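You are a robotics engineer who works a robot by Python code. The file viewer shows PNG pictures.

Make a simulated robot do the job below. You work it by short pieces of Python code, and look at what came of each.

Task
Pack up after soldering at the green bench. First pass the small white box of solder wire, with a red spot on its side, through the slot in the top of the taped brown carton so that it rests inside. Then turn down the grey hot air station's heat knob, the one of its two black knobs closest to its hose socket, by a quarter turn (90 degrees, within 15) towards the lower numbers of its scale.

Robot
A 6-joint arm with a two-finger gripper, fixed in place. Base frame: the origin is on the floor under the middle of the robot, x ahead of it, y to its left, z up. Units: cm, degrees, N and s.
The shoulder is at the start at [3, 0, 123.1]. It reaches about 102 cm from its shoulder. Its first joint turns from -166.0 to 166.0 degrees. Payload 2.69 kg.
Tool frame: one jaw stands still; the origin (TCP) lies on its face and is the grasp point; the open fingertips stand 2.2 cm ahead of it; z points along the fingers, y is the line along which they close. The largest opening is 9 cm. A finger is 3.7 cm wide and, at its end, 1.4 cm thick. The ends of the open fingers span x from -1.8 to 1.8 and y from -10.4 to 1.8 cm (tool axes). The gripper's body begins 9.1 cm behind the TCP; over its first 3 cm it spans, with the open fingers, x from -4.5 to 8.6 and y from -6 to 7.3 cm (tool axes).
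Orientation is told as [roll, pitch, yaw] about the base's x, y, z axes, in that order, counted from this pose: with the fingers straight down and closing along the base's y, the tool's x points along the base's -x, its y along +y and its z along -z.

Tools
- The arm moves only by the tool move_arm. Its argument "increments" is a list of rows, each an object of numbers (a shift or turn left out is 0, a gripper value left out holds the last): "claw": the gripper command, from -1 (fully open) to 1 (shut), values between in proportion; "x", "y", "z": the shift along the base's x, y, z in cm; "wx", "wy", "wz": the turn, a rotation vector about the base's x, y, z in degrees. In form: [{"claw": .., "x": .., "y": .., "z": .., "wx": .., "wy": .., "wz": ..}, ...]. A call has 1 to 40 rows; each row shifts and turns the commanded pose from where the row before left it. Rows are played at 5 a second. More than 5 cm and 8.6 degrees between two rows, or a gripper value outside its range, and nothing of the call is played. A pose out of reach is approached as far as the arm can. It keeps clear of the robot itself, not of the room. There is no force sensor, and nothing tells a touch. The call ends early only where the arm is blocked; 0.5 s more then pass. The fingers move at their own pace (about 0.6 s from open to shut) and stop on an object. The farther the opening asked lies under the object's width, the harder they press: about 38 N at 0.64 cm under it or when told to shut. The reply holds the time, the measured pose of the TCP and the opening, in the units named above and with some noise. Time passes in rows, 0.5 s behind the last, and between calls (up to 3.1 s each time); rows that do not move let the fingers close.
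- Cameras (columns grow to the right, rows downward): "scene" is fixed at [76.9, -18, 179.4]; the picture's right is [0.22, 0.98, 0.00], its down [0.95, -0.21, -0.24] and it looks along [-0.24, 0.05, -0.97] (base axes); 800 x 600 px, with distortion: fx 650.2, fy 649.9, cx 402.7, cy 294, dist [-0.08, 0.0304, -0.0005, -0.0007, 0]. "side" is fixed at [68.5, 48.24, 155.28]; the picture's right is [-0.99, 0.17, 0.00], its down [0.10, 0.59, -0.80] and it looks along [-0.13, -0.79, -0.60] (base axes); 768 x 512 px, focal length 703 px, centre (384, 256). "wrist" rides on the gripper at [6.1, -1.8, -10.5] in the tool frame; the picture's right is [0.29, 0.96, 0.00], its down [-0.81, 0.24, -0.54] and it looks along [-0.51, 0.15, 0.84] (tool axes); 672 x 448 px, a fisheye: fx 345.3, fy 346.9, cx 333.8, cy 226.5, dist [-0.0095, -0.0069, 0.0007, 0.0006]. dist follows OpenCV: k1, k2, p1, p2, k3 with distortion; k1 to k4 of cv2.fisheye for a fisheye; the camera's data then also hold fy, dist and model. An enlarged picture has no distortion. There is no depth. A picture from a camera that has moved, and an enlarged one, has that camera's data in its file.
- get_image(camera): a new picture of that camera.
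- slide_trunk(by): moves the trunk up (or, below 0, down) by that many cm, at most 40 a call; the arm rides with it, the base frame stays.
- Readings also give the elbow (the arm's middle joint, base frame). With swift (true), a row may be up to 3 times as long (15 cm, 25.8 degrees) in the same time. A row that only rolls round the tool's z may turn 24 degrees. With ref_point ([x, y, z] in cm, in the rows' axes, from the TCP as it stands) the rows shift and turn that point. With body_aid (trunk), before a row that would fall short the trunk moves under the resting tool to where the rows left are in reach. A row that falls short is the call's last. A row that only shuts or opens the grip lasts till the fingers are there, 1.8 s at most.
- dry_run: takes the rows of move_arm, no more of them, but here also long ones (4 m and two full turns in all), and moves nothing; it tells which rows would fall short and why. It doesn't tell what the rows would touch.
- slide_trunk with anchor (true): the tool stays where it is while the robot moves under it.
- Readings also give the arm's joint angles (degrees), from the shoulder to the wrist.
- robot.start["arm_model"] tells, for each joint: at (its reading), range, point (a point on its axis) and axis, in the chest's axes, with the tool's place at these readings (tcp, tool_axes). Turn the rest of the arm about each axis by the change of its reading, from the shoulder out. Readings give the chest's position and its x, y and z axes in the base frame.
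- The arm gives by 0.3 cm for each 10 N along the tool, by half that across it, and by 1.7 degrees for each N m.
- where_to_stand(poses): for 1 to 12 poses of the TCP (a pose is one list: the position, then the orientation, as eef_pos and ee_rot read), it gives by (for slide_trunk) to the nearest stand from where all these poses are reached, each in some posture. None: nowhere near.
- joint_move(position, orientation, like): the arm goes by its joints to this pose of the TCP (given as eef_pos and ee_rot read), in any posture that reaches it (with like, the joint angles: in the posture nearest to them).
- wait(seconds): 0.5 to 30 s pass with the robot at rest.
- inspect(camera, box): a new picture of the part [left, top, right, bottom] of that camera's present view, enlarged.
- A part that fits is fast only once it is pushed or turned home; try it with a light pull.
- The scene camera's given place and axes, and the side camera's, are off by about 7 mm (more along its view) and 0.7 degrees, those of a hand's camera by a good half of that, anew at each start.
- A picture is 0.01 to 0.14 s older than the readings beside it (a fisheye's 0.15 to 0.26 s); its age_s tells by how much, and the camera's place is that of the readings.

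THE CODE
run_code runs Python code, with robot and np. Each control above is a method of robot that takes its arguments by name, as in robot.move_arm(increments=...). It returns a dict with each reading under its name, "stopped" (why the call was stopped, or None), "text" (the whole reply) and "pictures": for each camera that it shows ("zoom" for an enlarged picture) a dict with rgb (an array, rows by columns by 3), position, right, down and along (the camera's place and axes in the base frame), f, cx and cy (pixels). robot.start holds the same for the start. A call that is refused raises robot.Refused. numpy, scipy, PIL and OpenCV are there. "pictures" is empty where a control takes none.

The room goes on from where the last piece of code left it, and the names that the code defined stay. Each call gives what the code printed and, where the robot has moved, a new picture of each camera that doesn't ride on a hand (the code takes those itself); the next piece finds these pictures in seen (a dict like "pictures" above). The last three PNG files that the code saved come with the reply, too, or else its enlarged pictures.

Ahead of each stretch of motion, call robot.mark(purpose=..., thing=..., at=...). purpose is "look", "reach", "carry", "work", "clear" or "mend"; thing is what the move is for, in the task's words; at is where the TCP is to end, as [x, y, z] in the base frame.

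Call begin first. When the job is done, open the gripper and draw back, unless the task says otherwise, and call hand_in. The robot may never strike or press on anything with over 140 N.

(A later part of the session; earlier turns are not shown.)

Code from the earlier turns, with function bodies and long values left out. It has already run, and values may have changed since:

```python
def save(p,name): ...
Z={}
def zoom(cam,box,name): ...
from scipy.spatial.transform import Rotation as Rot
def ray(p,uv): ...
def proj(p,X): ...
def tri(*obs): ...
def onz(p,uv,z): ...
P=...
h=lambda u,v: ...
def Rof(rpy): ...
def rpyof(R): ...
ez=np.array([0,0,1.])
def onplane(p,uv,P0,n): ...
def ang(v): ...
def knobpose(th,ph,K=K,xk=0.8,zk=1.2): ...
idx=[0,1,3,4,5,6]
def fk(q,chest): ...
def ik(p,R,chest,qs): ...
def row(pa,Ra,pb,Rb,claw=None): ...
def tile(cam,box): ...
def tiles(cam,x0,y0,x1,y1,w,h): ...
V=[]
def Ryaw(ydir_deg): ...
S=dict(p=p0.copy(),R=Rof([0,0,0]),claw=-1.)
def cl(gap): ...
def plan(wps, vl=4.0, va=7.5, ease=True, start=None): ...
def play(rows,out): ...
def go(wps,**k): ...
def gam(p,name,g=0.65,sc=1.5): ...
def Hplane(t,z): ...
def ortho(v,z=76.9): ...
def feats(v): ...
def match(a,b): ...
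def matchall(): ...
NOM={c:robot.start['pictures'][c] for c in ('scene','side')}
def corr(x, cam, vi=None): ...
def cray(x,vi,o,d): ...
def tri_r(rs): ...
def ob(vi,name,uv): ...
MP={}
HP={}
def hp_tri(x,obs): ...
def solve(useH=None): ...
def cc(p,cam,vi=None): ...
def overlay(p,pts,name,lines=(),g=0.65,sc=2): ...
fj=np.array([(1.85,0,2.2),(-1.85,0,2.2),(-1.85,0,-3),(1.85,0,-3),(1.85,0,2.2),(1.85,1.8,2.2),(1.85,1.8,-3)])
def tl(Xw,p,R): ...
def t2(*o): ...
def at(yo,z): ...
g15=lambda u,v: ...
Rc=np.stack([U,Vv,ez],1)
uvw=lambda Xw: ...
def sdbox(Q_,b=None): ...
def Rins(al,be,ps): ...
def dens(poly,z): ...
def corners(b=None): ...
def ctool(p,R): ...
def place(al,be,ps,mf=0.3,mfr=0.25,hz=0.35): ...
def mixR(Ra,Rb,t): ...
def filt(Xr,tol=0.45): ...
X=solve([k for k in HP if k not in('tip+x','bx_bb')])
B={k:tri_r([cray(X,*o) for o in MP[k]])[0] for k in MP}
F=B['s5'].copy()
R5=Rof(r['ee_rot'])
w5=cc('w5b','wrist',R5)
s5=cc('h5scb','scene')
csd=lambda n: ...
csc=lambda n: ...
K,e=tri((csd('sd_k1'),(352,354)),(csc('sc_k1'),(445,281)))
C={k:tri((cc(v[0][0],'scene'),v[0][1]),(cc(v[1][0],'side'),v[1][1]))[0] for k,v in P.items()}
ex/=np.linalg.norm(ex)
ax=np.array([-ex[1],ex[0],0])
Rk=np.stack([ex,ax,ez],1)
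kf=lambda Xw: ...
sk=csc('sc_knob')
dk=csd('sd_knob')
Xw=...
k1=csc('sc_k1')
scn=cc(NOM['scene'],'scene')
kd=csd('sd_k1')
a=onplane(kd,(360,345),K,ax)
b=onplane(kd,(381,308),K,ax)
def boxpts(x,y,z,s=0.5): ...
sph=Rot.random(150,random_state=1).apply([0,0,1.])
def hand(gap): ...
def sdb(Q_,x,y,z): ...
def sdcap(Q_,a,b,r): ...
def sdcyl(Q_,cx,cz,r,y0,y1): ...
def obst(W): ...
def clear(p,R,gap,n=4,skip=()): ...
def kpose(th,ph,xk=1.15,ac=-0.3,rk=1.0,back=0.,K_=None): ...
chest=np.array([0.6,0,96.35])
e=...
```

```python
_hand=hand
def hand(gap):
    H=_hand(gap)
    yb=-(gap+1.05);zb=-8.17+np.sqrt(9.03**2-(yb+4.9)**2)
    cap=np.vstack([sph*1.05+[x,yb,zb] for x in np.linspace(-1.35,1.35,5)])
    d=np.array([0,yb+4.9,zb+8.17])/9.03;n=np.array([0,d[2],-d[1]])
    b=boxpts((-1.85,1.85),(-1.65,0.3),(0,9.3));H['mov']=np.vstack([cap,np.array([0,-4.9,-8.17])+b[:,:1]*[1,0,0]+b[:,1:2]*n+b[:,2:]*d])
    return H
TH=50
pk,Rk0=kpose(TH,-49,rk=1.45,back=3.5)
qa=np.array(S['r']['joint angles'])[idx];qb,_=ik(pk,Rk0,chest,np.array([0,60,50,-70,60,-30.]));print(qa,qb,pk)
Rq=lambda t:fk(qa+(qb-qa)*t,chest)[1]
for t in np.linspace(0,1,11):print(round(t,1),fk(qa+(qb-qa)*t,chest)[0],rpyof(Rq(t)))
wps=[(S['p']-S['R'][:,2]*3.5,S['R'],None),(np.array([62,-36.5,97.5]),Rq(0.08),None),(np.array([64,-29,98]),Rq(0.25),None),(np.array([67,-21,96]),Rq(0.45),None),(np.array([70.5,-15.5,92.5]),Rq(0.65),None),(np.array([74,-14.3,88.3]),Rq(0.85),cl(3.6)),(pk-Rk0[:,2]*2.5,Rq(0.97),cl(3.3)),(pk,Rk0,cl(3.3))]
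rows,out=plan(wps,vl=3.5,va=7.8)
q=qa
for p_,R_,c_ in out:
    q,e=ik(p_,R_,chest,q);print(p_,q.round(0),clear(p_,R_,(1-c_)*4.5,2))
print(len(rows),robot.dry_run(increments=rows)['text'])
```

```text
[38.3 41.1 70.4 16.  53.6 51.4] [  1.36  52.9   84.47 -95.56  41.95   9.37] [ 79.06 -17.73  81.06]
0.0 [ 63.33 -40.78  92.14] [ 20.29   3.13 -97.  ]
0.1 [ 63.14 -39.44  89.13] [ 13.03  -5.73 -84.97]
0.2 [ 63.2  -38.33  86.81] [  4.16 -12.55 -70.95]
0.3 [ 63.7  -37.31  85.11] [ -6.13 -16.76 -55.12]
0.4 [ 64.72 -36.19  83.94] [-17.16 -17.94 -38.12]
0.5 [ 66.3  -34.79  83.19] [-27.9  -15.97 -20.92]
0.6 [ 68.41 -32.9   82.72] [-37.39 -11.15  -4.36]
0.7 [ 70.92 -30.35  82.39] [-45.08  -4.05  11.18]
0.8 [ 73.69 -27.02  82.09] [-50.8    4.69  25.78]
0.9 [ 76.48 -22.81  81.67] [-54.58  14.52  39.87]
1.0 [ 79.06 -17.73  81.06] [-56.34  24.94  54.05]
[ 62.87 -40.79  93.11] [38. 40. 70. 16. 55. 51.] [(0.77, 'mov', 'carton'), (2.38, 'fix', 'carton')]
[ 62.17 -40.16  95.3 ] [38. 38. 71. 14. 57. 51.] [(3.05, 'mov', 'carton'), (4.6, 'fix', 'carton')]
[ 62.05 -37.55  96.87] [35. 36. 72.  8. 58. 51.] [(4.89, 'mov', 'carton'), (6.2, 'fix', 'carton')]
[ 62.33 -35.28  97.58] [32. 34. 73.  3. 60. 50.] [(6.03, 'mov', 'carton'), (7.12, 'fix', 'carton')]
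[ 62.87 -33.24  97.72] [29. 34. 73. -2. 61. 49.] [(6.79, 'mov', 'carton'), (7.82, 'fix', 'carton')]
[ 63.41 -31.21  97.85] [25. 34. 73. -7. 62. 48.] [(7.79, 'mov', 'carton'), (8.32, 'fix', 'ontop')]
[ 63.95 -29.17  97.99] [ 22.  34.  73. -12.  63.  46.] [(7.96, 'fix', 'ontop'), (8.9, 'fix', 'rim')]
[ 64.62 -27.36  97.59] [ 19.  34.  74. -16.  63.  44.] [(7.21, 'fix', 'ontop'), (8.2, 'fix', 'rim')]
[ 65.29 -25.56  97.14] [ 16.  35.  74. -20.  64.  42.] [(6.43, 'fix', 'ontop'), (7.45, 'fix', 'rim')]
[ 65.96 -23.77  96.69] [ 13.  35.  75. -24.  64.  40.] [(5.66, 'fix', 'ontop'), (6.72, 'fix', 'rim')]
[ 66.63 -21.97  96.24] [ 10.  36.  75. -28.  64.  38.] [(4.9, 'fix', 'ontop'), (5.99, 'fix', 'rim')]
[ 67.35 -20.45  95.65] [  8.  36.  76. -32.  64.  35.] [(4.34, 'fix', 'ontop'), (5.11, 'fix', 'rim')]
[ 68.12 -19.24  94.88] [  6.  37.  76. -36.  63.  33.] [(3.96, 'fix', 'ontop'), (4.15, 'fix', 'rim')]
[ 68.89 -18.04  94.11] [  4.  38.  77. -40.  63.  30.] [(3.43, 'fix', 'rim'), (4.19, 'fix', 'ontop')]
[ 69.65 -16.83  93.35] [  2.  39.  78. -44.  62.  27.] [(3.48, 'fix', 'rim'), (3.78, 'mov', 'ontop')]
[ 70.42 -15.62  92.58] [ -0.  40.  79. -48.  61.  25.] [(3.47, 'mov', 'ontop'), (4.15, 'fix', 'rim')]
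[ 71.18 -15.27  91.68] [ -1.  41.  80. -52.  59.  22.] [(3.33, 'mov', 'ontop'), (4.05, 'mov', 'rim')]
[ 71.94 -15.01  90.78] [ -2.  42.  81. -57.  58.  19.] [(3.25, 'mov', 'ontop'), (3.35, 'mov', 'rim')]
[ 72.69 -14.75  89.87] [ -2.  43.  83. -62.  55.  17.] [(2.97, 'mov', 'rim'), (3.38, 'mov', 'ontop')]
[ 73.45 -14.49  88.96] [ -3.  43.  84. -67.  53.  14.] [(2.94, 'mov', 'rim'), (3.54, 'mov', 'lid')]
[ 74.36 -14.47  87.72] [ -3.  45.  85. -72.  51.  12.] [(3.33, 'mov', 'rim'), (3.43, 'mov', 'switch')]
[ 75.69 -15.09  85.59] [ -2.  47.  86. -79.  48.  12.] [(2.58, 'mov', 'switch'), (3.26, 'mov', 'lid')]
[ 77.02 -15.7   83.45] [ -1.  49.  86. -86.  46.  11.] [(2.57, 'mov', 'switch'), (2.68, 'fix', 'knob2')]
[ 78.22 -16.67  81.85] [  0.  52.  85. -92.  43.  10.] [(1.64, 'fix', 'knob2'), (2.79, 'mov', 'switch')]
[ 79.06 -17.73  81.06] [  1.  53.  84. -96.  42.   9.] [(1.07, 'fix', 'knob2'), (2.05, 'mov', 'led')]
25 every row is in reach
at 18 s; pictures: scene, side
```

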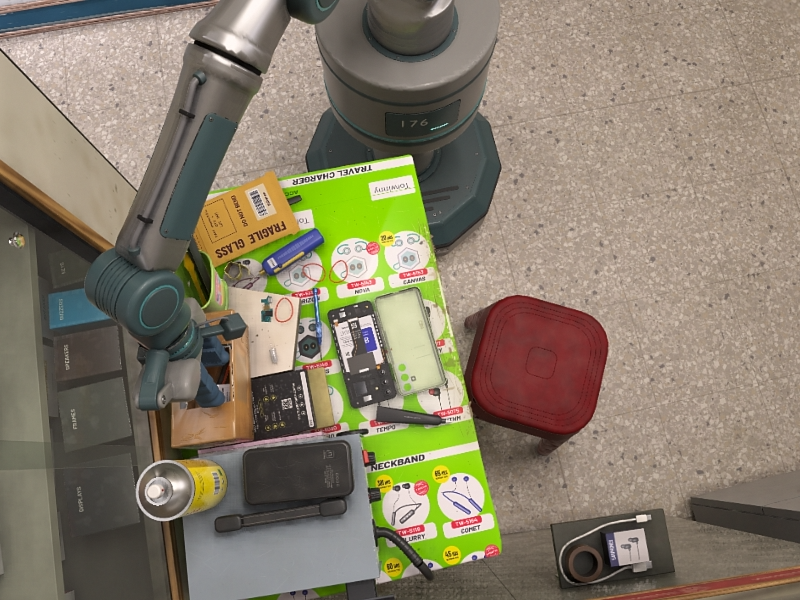

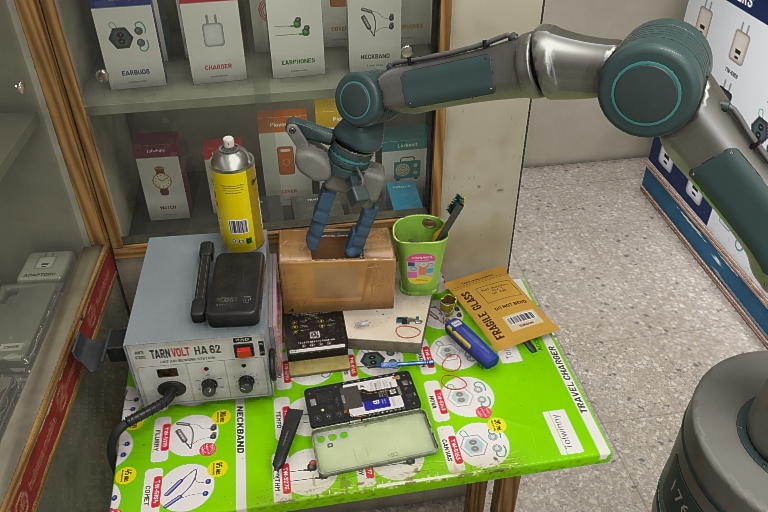

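```python
robot.mark(purpose='reach',thing="hot air station's heat knob",at=[float(v) for v in pk])
r=play(rows,out)
p6=np.array(r['eef_pos']);R6=Rof(r['ee_rot'])
Z['w6']=tile('wrist',[220,70,440,270]);gam(Z['w6'],'w6',sc=2,g=0.55)
Z['h6sd']=tile('side',[160,330,310,440]);gam(Z['h6sd'],'h6sd',sc=2,g=0.55)
Z['h6sc']=tile('scene',[340,430,450,530]);gam(Z['h6sc'],'h6sc',sc=2,g=0.55)
```

```text
stopped None t 23.3 pos [78.96, -17.85, 81.21] err [-0.1  -0.12  0.15] roterr [ 0.14 -0.05  0.33] gap 3.24 q [1.5, 52.0, 0.0, 85.0, -95.6, 41.5, 9.2] chest [0.36, -0.01, 96.37]
at 23 s; pictures: scene, side, w6.png, h6sd.png, h6sc.png
```

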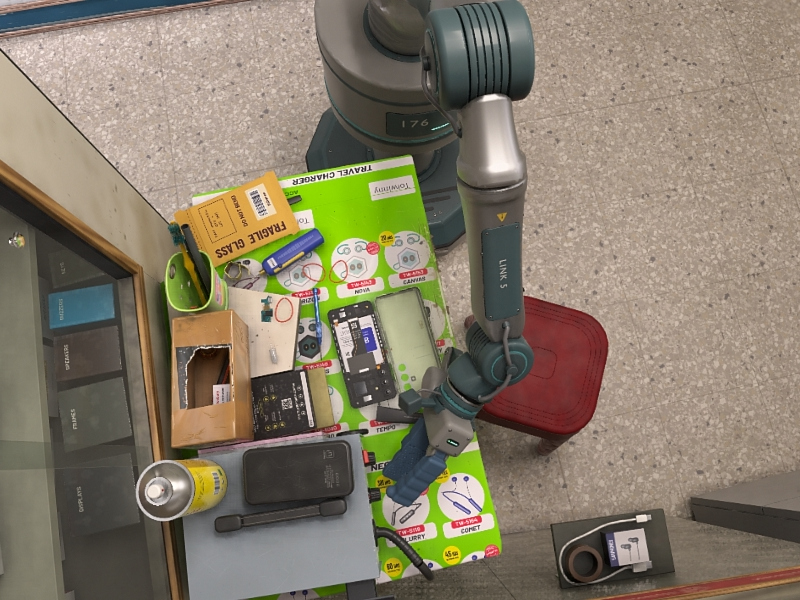

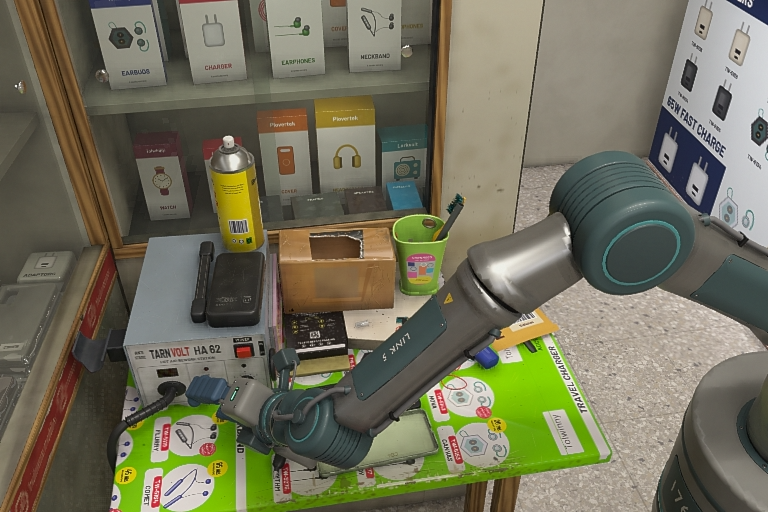

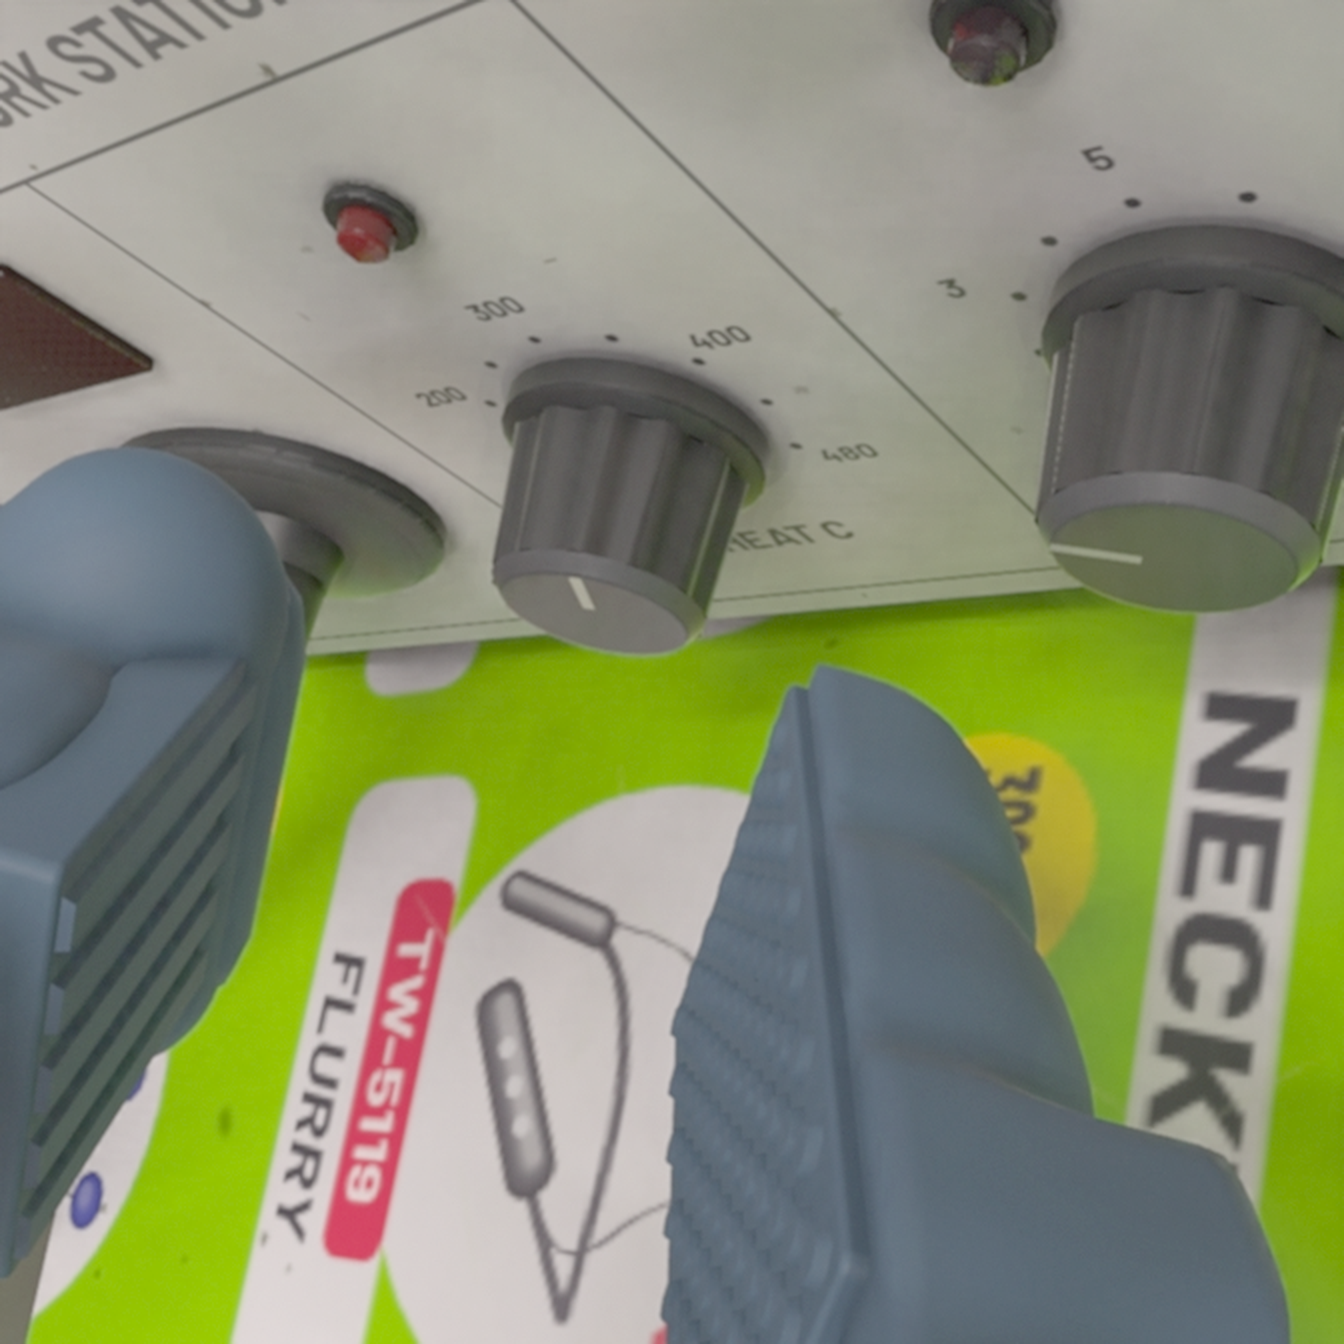

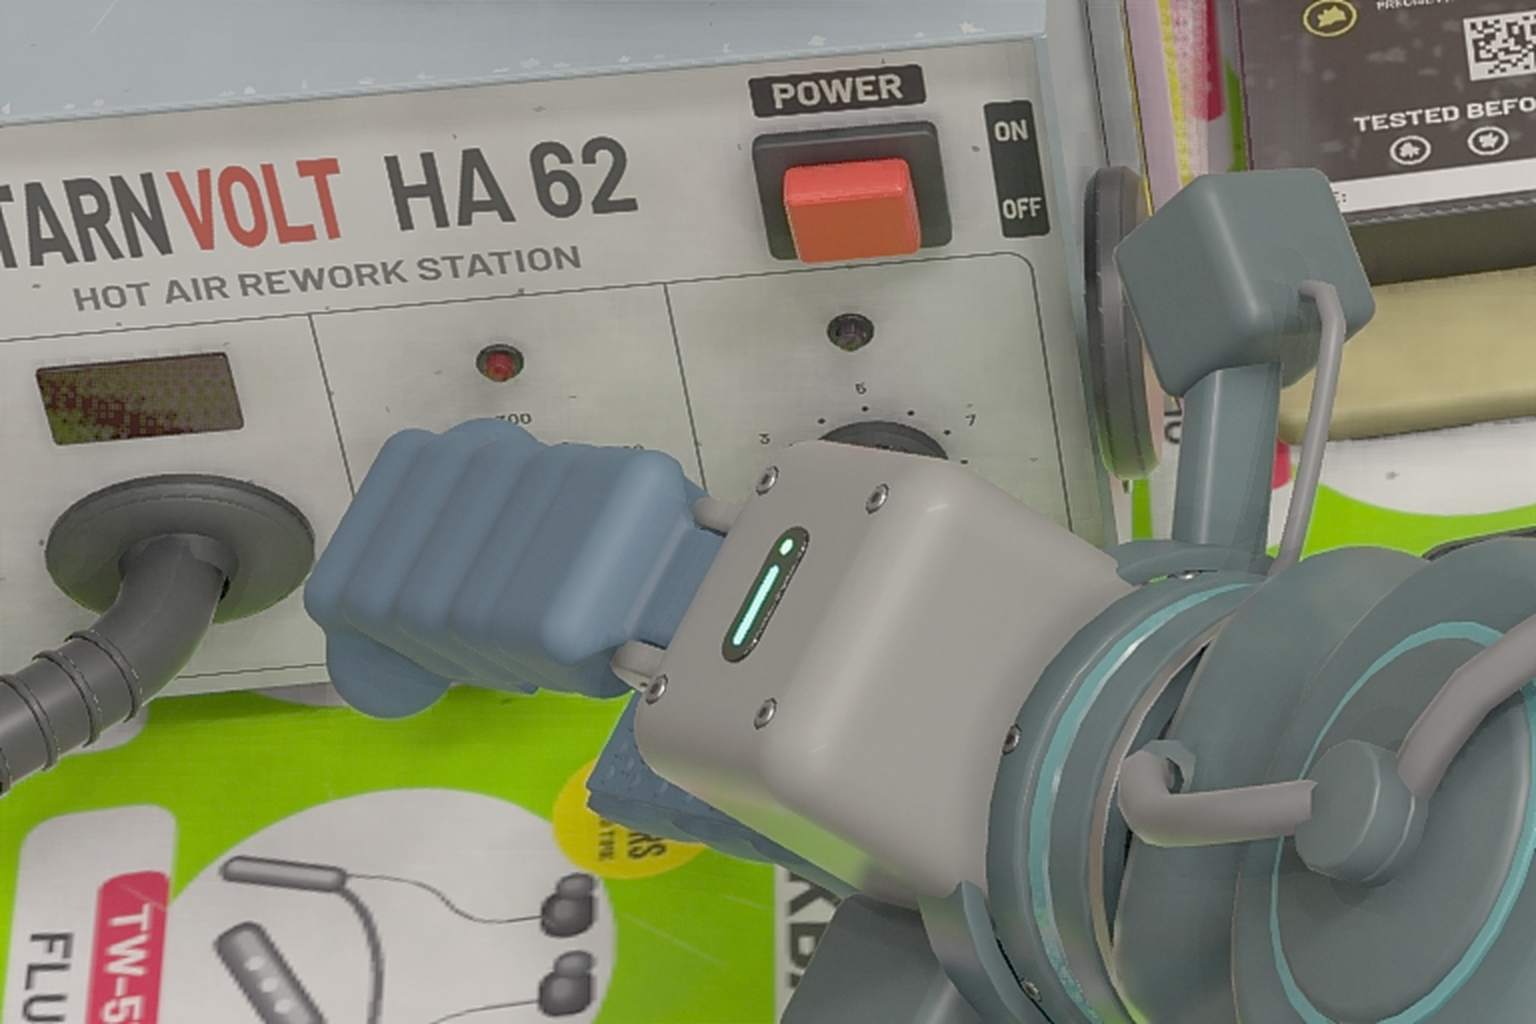

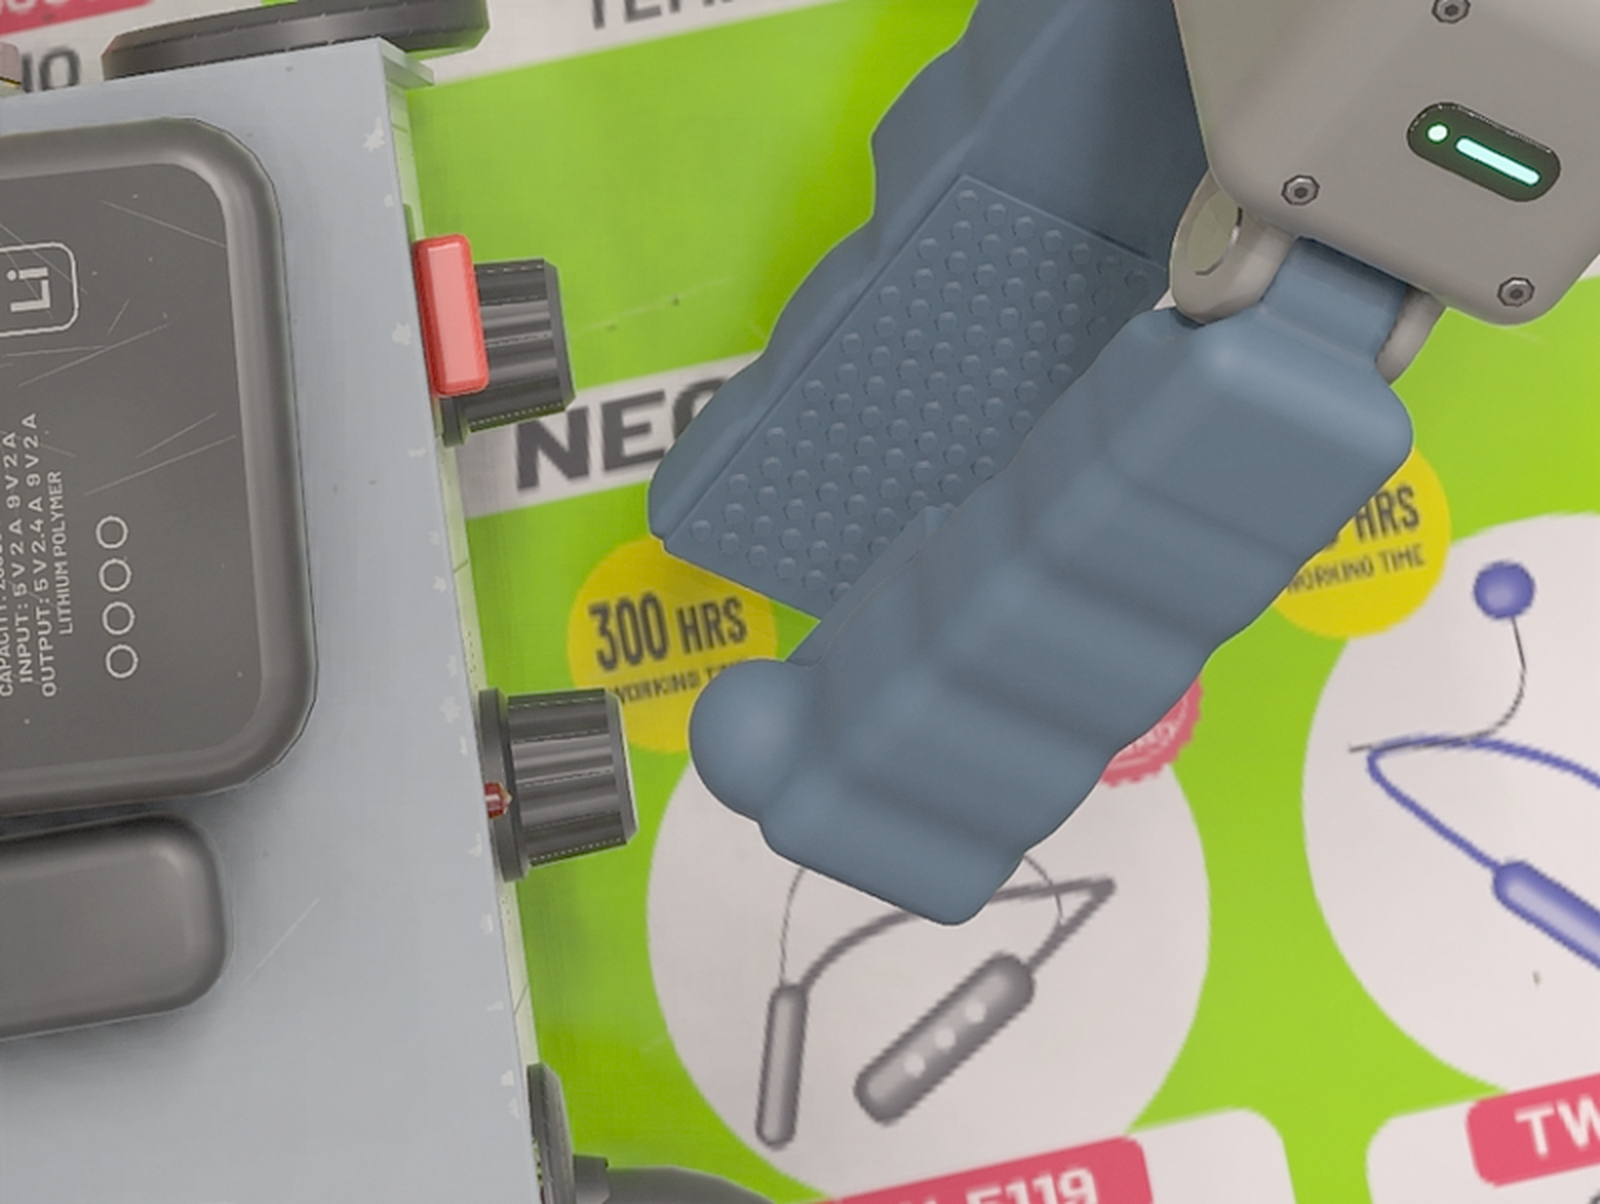

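```python
V.append(dict(cam='wrist',t=tiles('wrist',150,140,672,448,180,140),p=p6,R=R6));v6=len(V)-1
feats(V[-1]);matchall();filt(X[:19])
for i,(a,b) in enumerate(zip([(235,188),(278,150),(344,131),(415,138),(473,167),(501,212),(492,260)],[(490,403),(491,364),(535,339),(612,338),(698,361),(767,402),(796,446)])):
    MP['dot%d'%i]=[ob(1,'sd_k1',a),ob(v6,'w6',h(*b))]
MP['k2a']=[ob(1,'h6sd',h(865,409)),ob(v6,'w6',h(1133,202))]
MP['k2b']=[ob(1,'h6sd',h(911,412)),ob(v6,'w6',h(1247,197))]
MP['ptr_in']=[ob(1,'sd_k1',(360,345)),ob(v6,'w6',h(589,609))]
MP['ptr_out']=[ob(1,'sd_k1',(381,308)),ob(v6,'w6',h(574,578))]
for k,a,b in[('scr_a',(1450,8),(877,497)),('scr_b',(1300,189),(767,480)),('scr_c',None,(765,713)),('scr_d',(1516,292),(655,690))]:
    if a:HP[k].append(ob(0,'h6sc',h(*a))+(p6,R6))
    HP[k].append(ob(1,'h6sd',h(*b))+(p6,R6))
HP['padc']=[ob(0,'h6sc',h(665,545))+(p6,R6),ob(v6,'w6',h(795,687))+(p6,R6)]
X=solve([k for k in HP if k not in('tip+x','bx_bb','padc')])
for k,obs in HP.items():
    a,e=hp_tri(X,obs);print(k,a,np.abs(e).max().round(2))
B={k:tri_r([cray(X,*o) for o in MP[k]])[0] for k in MP}
for k in B:
    if k[:3] in('dot','ptr','k2a','k2b'):print(k,kf(B[k]),np.abs(tri_r([cray(X,*o) for o in MP[k]])[1]).max().round(2))
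K2,e=tri((cc('sd_k1','side'),(352,354)),(cc('sc_k1','scene'),(445,281)));print('knob face',K2,kf(K2))
D=np.array([kf(B['dot%d'%i]) for i in range(7)]);s=np.linalg.lstsq(np.c_[2*D[:,[0,2]],np.ones(7)],(D[:,[0,2]]**2).sum(1),rcond=None)[0];print('dots centre',s[:2],D[:,1].mean())
print('view pose correction',X[19+6*(v6-2):25+6*(v6-2)])
th_=np.linspace(0,2*np.pi,37)
def circ(a,r,K_):return K_+a*ax+r*(np.cos(th_)[:,None]*ex+np.sin(th_)[:,None]*ez)
overlay(cc('w6','wrist',v6),[K2],'o1',[circ(0,0.8,K2),circ(-.14,0.96,K2),circ(-1.34,1.14,K2),p6+fj@R6.T])
```

```text
0 6 381 [-0.72  1.2   0.  ] [ 65.46 -28.4   76.9 ] [93.95 -7.11 76.9 ]
1 6 391 [-0.39  0.58  0.  ] [ 65.23 -28.03  76.9 ] [93.51 -7.53 76.9 ]
2 6 63 [-0.54 -1.82  0.  ] [ 71.54 -17.18  76.9 ] [93.26 -4.94 76.9 ]
3 6 24 [1.45 0.47 0.  ] [ 64.49 -27.07  76.9 ] [ 71.67 -12.86  76.9 ]
5 6 94 [-0.89  0.5   0.  ] [ 82.28 -13.14  76.9 ] [93.75 -6.99 76.9 ]
0 6 0.43 228 381
1 6 0.42 263 391
2 6 0.61 1 63
3 6 0.45 12 24
cost 171.33892150375613 3552
scene [-0.29  0.06 -0.45  0.62 -0.2   0.46] +- [0.08 0.11 0.06 0.06 0.03 0.05]
side [ 0.3   0.75  0.32  0.31 -0.19 -0.27] +- [0.08 0.06 0.06 0.03 0.03 0.05]
wrist [ 0.27 -0.19 -0.4   0.39  0.12  0.25] +- [0.03 0.03 0.07 0.06 0.06 0.07]
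table 76.17535752131599 0.07907564511738999
[[ 0.07 -0.02 -0.03 -0.08 -0.08 -0.11]
 [ 0.12 -0.03  0.   -0.01 -0.   -0.06]
 [-0.21 -0.01 -0.02 -0.1  -0.27  0.03]
 [-0.06  0.06 -0.03  0.01  0.18 -0.09]
 [-0.17 -0.03 -0.   -0.16  0.1   0.11]]
bolt [  1.48   8.98 -16.4 ] 0.07
scr_a [  1.47  -6.03 -13.05] 0.07
scr_b [  1.47  -6.02 -10.15] 0.08
scr_c [ -1.5   -6.02 -13.05] 0.05
scr_d [ -1.53  -6.04 -10.15] 0.05
ring [  3.     1.23 -14.09] 0.05
tip+x [1.92 0.06 1.65] 0.08
bx_cb [ 1.72 -0.    7.3 ] 0.05
bx_db [ 1.72 -3.57  7.31] 0.05
bx_c [ 1.68  0.02 -0.02] 0.03
bx_d [ 1.69 -3.53 -0.05] 0.02
bx_a [-1.63 -3.54 -0.01] 0.01
bx_bb [-1.6   0.04  7.22] 0.01
padc [ 1.48 -0.03  1.88] 0.0
dot0 [ 1.15 -1.75  0.81] 0.0
dot1 [ 0.66 -1.75  1.3 ] 0.01
dot2 [-0.01 -1.77  1.47] 0.01
dot3 [-0.68 -1.77  1.29] 0.01
dot4 [-1.18 -1.77  0.81] 0.01
dot5 [-1.36 -1.77  0.13] 0.0
dot6 [-1.17 -1.77 -0.55] 0.01
k2a [-5.2  -1.81  1.49] 0.01
k2b [-5.88 -1.79  1.35] 0.0
ptr_in [-0.14  0.02  0.32] 0.01
ptr_out [-0.42  0.    0.81] 0.01
knob face [ 81.64 -21.18  80.68] [-0.02 -0.02  0.14]
dots centre [-0.01  0.13] -1.763512216938895
view pose correction [-0.17 -0.03 -0.   -0.16  0.1   0.11]
at 23 s; pictures: o1.png
```

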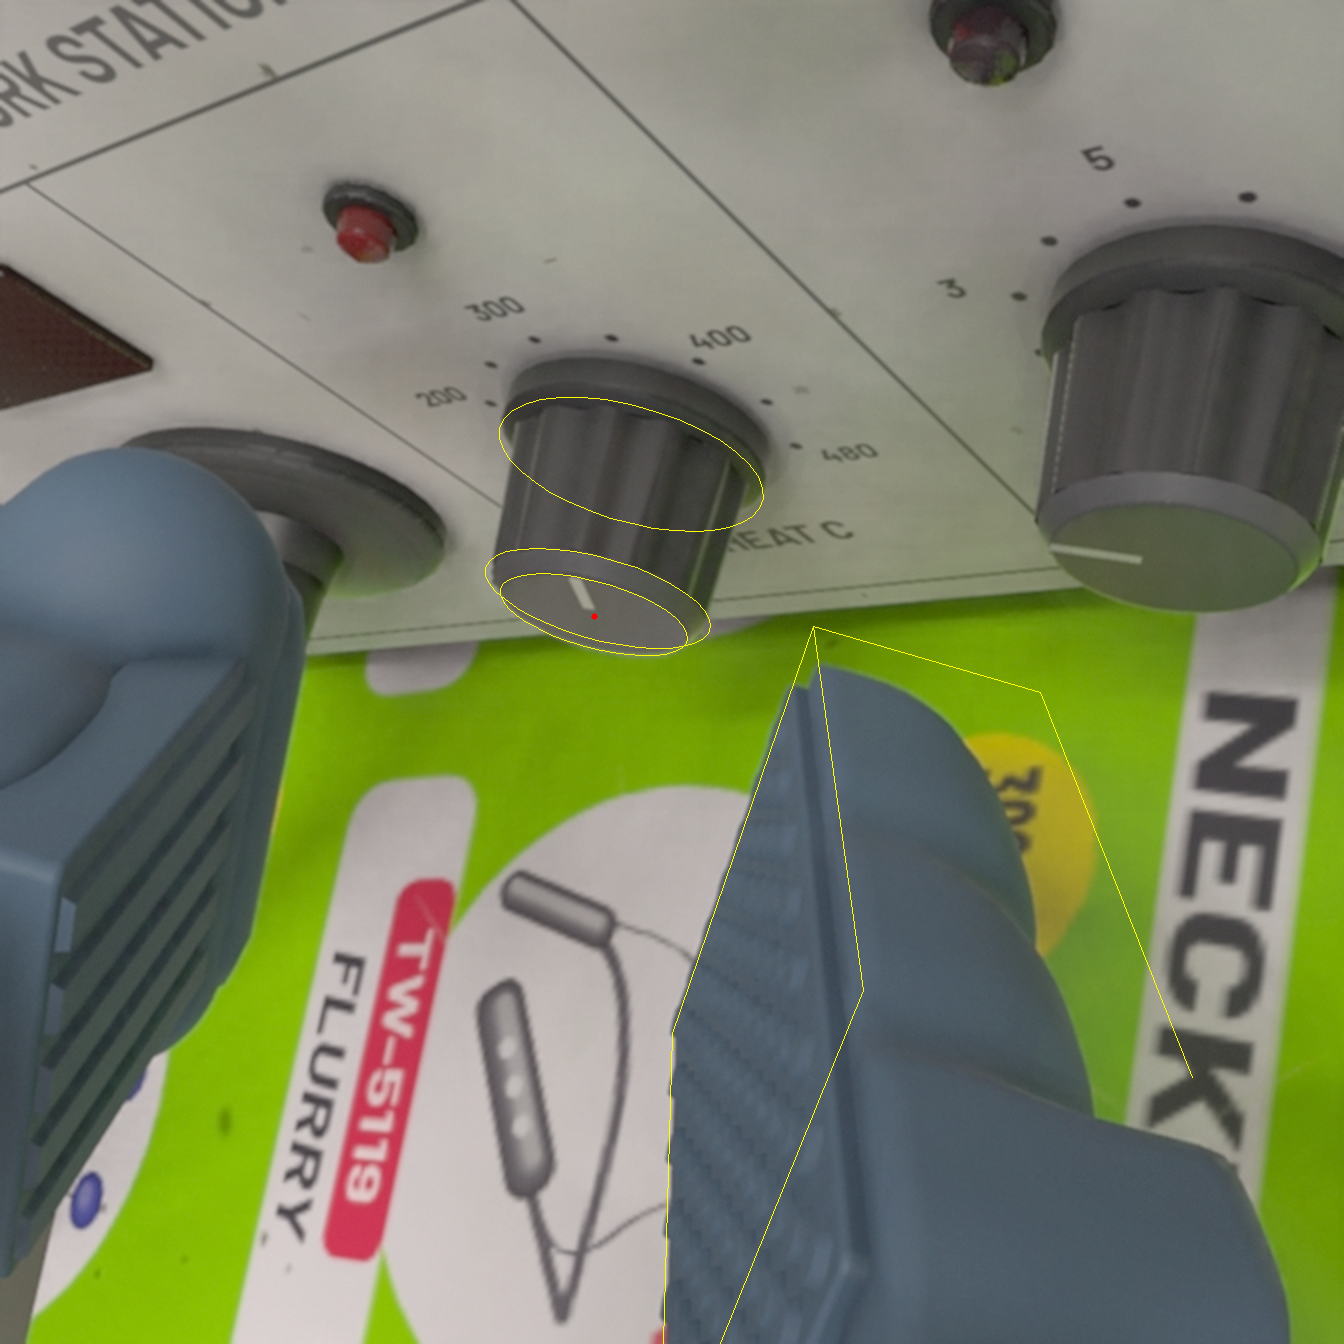

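```python
K=K2.copy()
scr=dict(scr_a=(1.49,-6.03,-13.05),scr_b=(1.49,-6.03,-10.15),scr_d=(-1.51,-6.03,-10.15))
for k,m in scr.items():
    a,e=tri_r([cray(X,*o[:3]) for o in HP[k][-2:]]);print(k,'vs reading',a-(p6+R6@np.array(m)),'vs command',a-(S['p']+S['R']@np.array(m)))
print('cam in tool, as given',tl(Z['w6']['position'],p6,R6))
XK,AC=1.05,-0.38
pg,Rg0=kpose(TH,-49,xk=XK,ac=AC,rk=1.22)
pm,_=kpose(TH,-49,xk=XK,ac=AC,rk=1.4,back=1.0)
print(pg,clear(pg,Rg0,3.0,5))
robot.mark(purpose='reach',thing="hot air station's heat knob",at=[float(v) for v in pg])
r=go([(pm,Rg0,None),(pg,Rg0,cl(2.9))],vl=1.0)
p7=np.array(r['eef_pos']);R7=Rof(r['ee_rot'])
Z['w7']=tile('wrist',[240,110,410,260]);Z['h7sc']=tile('scene',[350,455,420,525])
overlay(cc('w7','wrist',R7),[K],'o1',[circ(0,0.8,K),circ(-.14,0.96,K),circ(-1.34,1.14,K)],g=0.55)
overlay(cc('h7sc','scene'),[K],'o2',[p7+np.array([(1.5,0,1.9),(-1.5,0,1.9),(-1.5,0,-3),(1.5,0,-3),(1.5,0,1.9)])@R7.T],g=0.55)
```

```text
scr_a vs reading [0.05 0.05 0.07] vs command [-0.11 -0.13  0.23]
scr_b vs reading [0.03 0.05 0.06] vs command [-0.11 -0.11  0.22]
scr_d vs reading [0.05 0.05 0.05] vs command [-0.1  -0.09  0.22]
cam in tool, as given [  5.91  -2.09 -10.63]
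[ 81.02 -20.28  79.65] [(-0.12, 'fix', 'panel'), (0.0, 'mov', 'panel'), (0.61, 'grey', 'tube'), (0.78, 'fix', 'knob2'), (0.82, 'link', 'phone')]
stopped None t 24.8 pos [81.09, -20.25, 79.78] err [0.07 0.03 0.13] roterr [0.27 0.3  0.16] gap 2.85 q [3.7, 55.8, 0.0, 79.3, -94.8, 39.8, 6.2] chest [0.37, -0.02, 96.37]
at 25 s; pictures: scene, side, o1.png, o2.png
```

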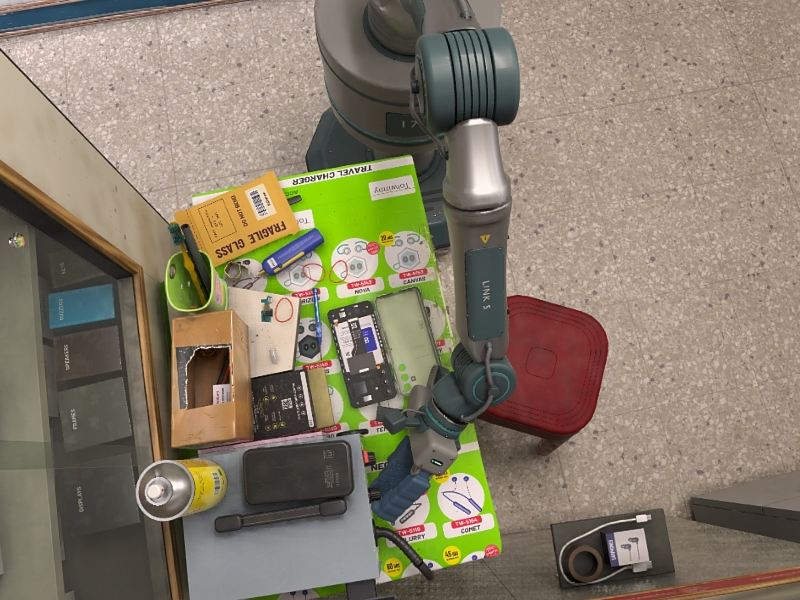

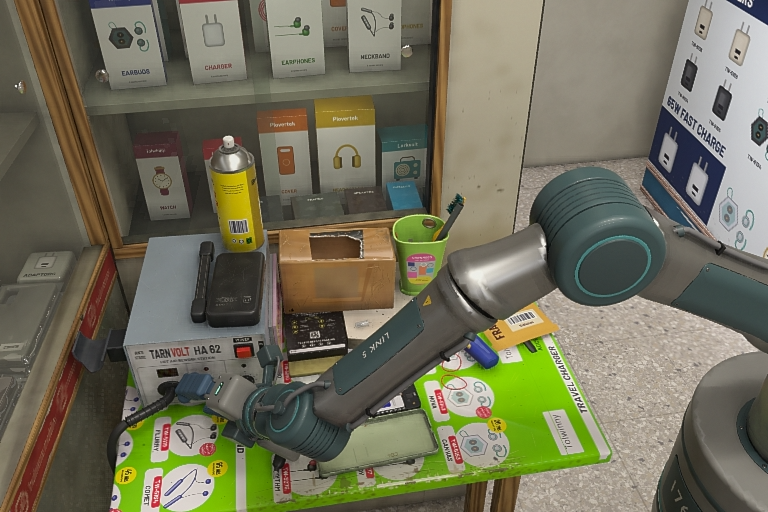

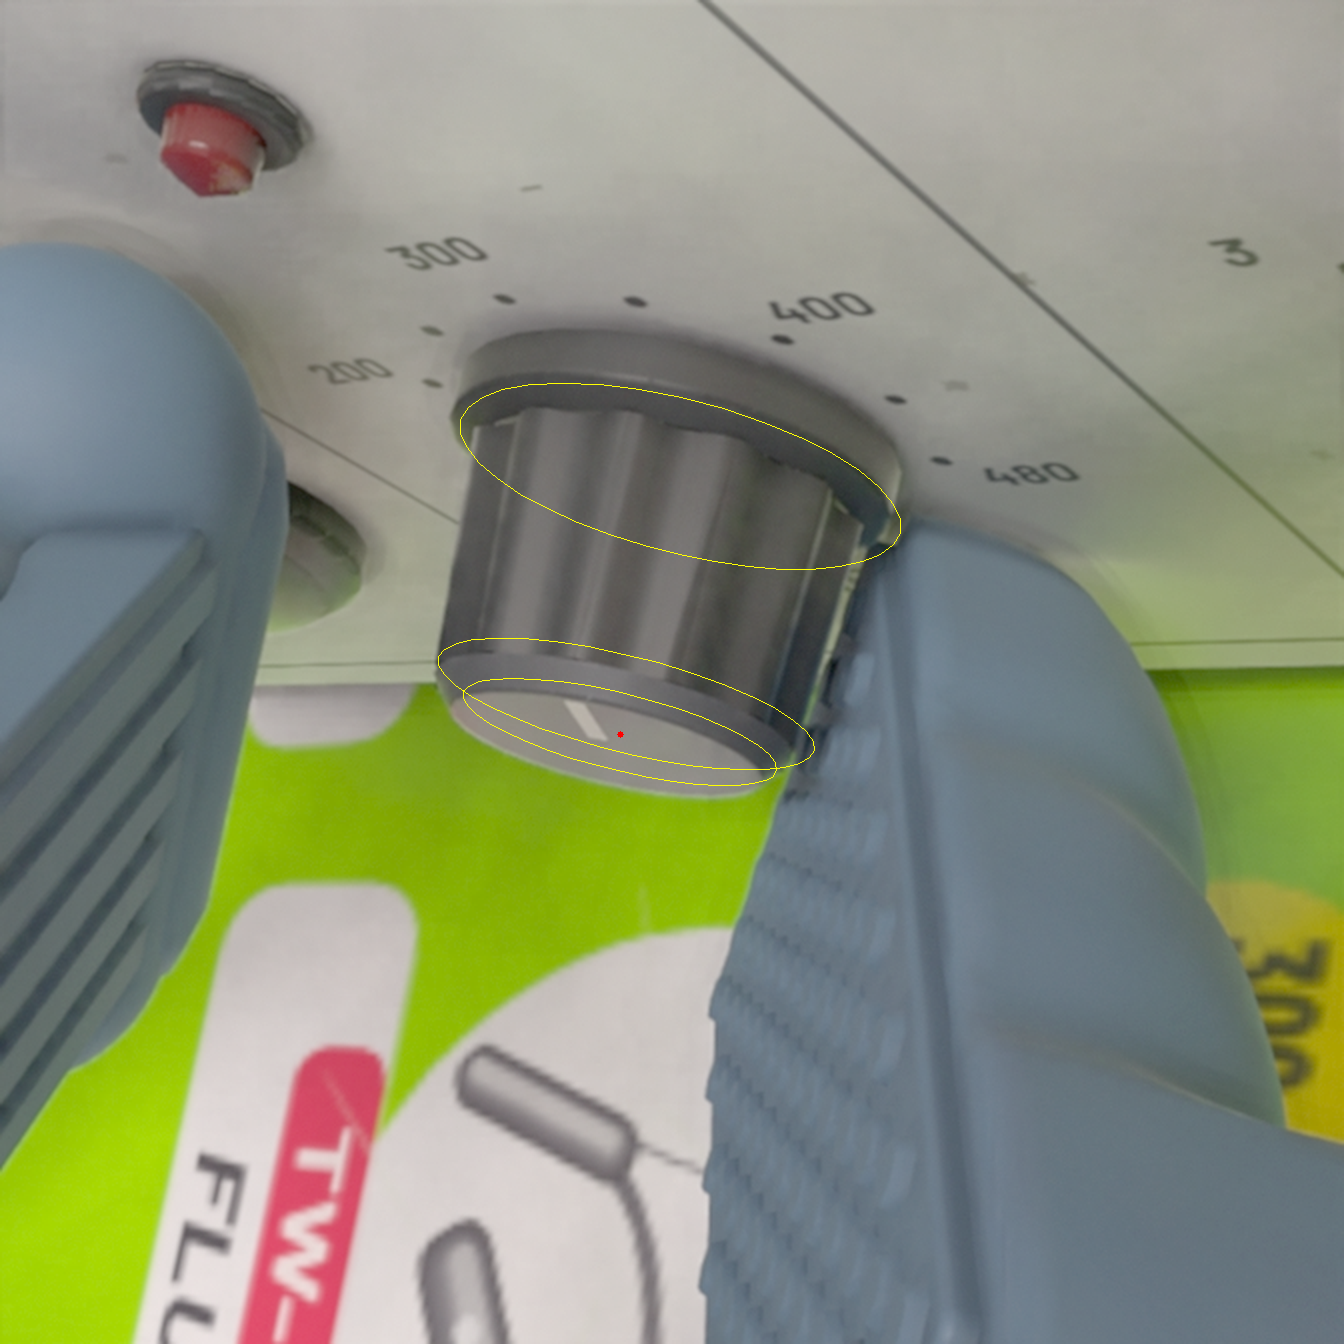

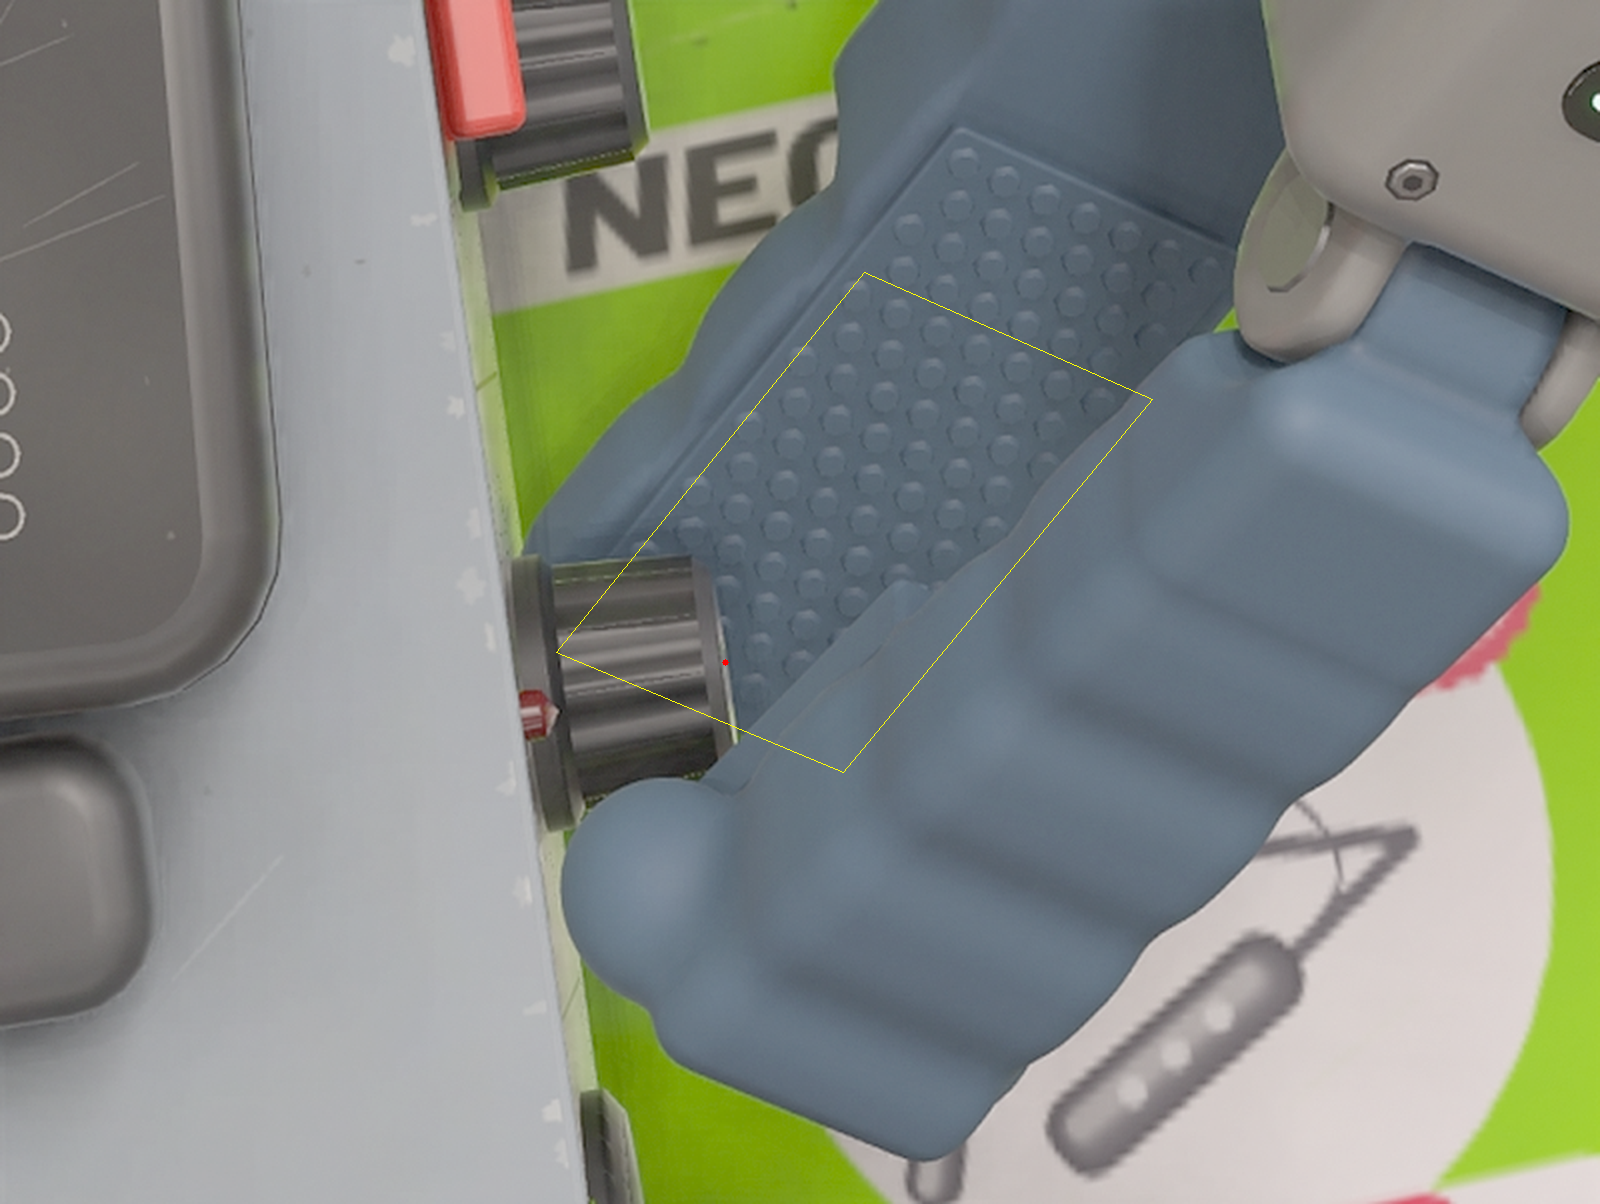

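```python
OFF=np.array([0.02,0.0,0.14])   # where the hand stands against what is commanded
def arc(p,R,deg,n,c,claws=None,shift=None):
    w=np.ones(n);w[0]=w[-1]=0.5;s=np.cumsum(w)/w.sum();rows=[];out=[];pa,Ra=p,R
    for i,t in enumerate(s):
        Q_=Rot.from_rotvec(ax*np.radians(deg*t)).as_matrix()
        pb=c+Q_@(p-c+(0 if shift is None else R@shift(t)));Rb=Q_@R;cw=S['claw'] if claws is None else claws(t)
        rows.append(row(pa,Ra,pb,Rb,cw));out.append((pb,Rb,cw));pa,Ra=pb,Rb
    return rows,out
rows,out=arc(S['p'],S['R'],45,9,K-OFF,claws=lambda t:cl(1.5))
print(robot.dry_run(increments=rows)['text'])
for p_,R_,c_ in out[::4]:print(clear(p_+OFF,R_,2.0,3,skip=('panel',)))
robot.mark(purpose='work',thing="hot air station's heat knob",at=[float(v) for v in out[-1][0]])
r=play([dict(claw=cl(2.2)),dict(claw=cl(1.5)),dict(claw=cl(1.5))],[(S['p'],S['R'],cl(1.5))])
Z['w8']=tile('wrist',[240,110,410,260]);gam(Z['w8'],'w8',g=0.55)
if 1.7<r['finger_gap']<2.35:
    r=play(rows,out)
    p9=np.array(r['eef_pos']);R9=Rof(r['ee_rot'])
    Z['w9']=tile('wrist',[240,110,410,260]);gam(Z['w9'],'w9',g=0.55,sc=2)
    Z['h9sc']=tile('scene',[345,455,435,545]);gam(Z['h9sc'],'h9sc',g=0.55)
```

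```text
every row is in reach
[(0.74, 'fix', 'knob2'), (0.87, 'cam', 'rim'), (0.87, 'mov', 'led')]
[(0.34, 'mov', 'flange'), (0.85, 'mov', 'hose'), (0.93, 'fix', 'knob2')]
[(-0.08, 'mov', 'flange'), (0.89, 'mov', 'hose'), (1.34, 'fix', 'knob2')]
stopped None t 26.0 pos [81.01, -20.33, 79.93] err [-0.01 -0.05  0.28] roterr [ 0.25 -0.24  0.27] gap 1.84 q [3.7, 55.8, 0.0, 79.4, -95.6, 39.9, 7.2] chest [0.37, -0.02, 96.37]
stopped None t 28.1 pos [80.89, -20.26, 80.63] err [ 0.31 -0.    0.25] roterr [ 0.37 -0.11  0.1 ] gap 1.84 q [3.7, 72.2, 0.0, 32.4, -41.2, 75.4, -77.8] chest [0.58, -0.04, 96.33]
at 28 s; pictures: scene, side, w8.png, w9.png, h9sc.png
```

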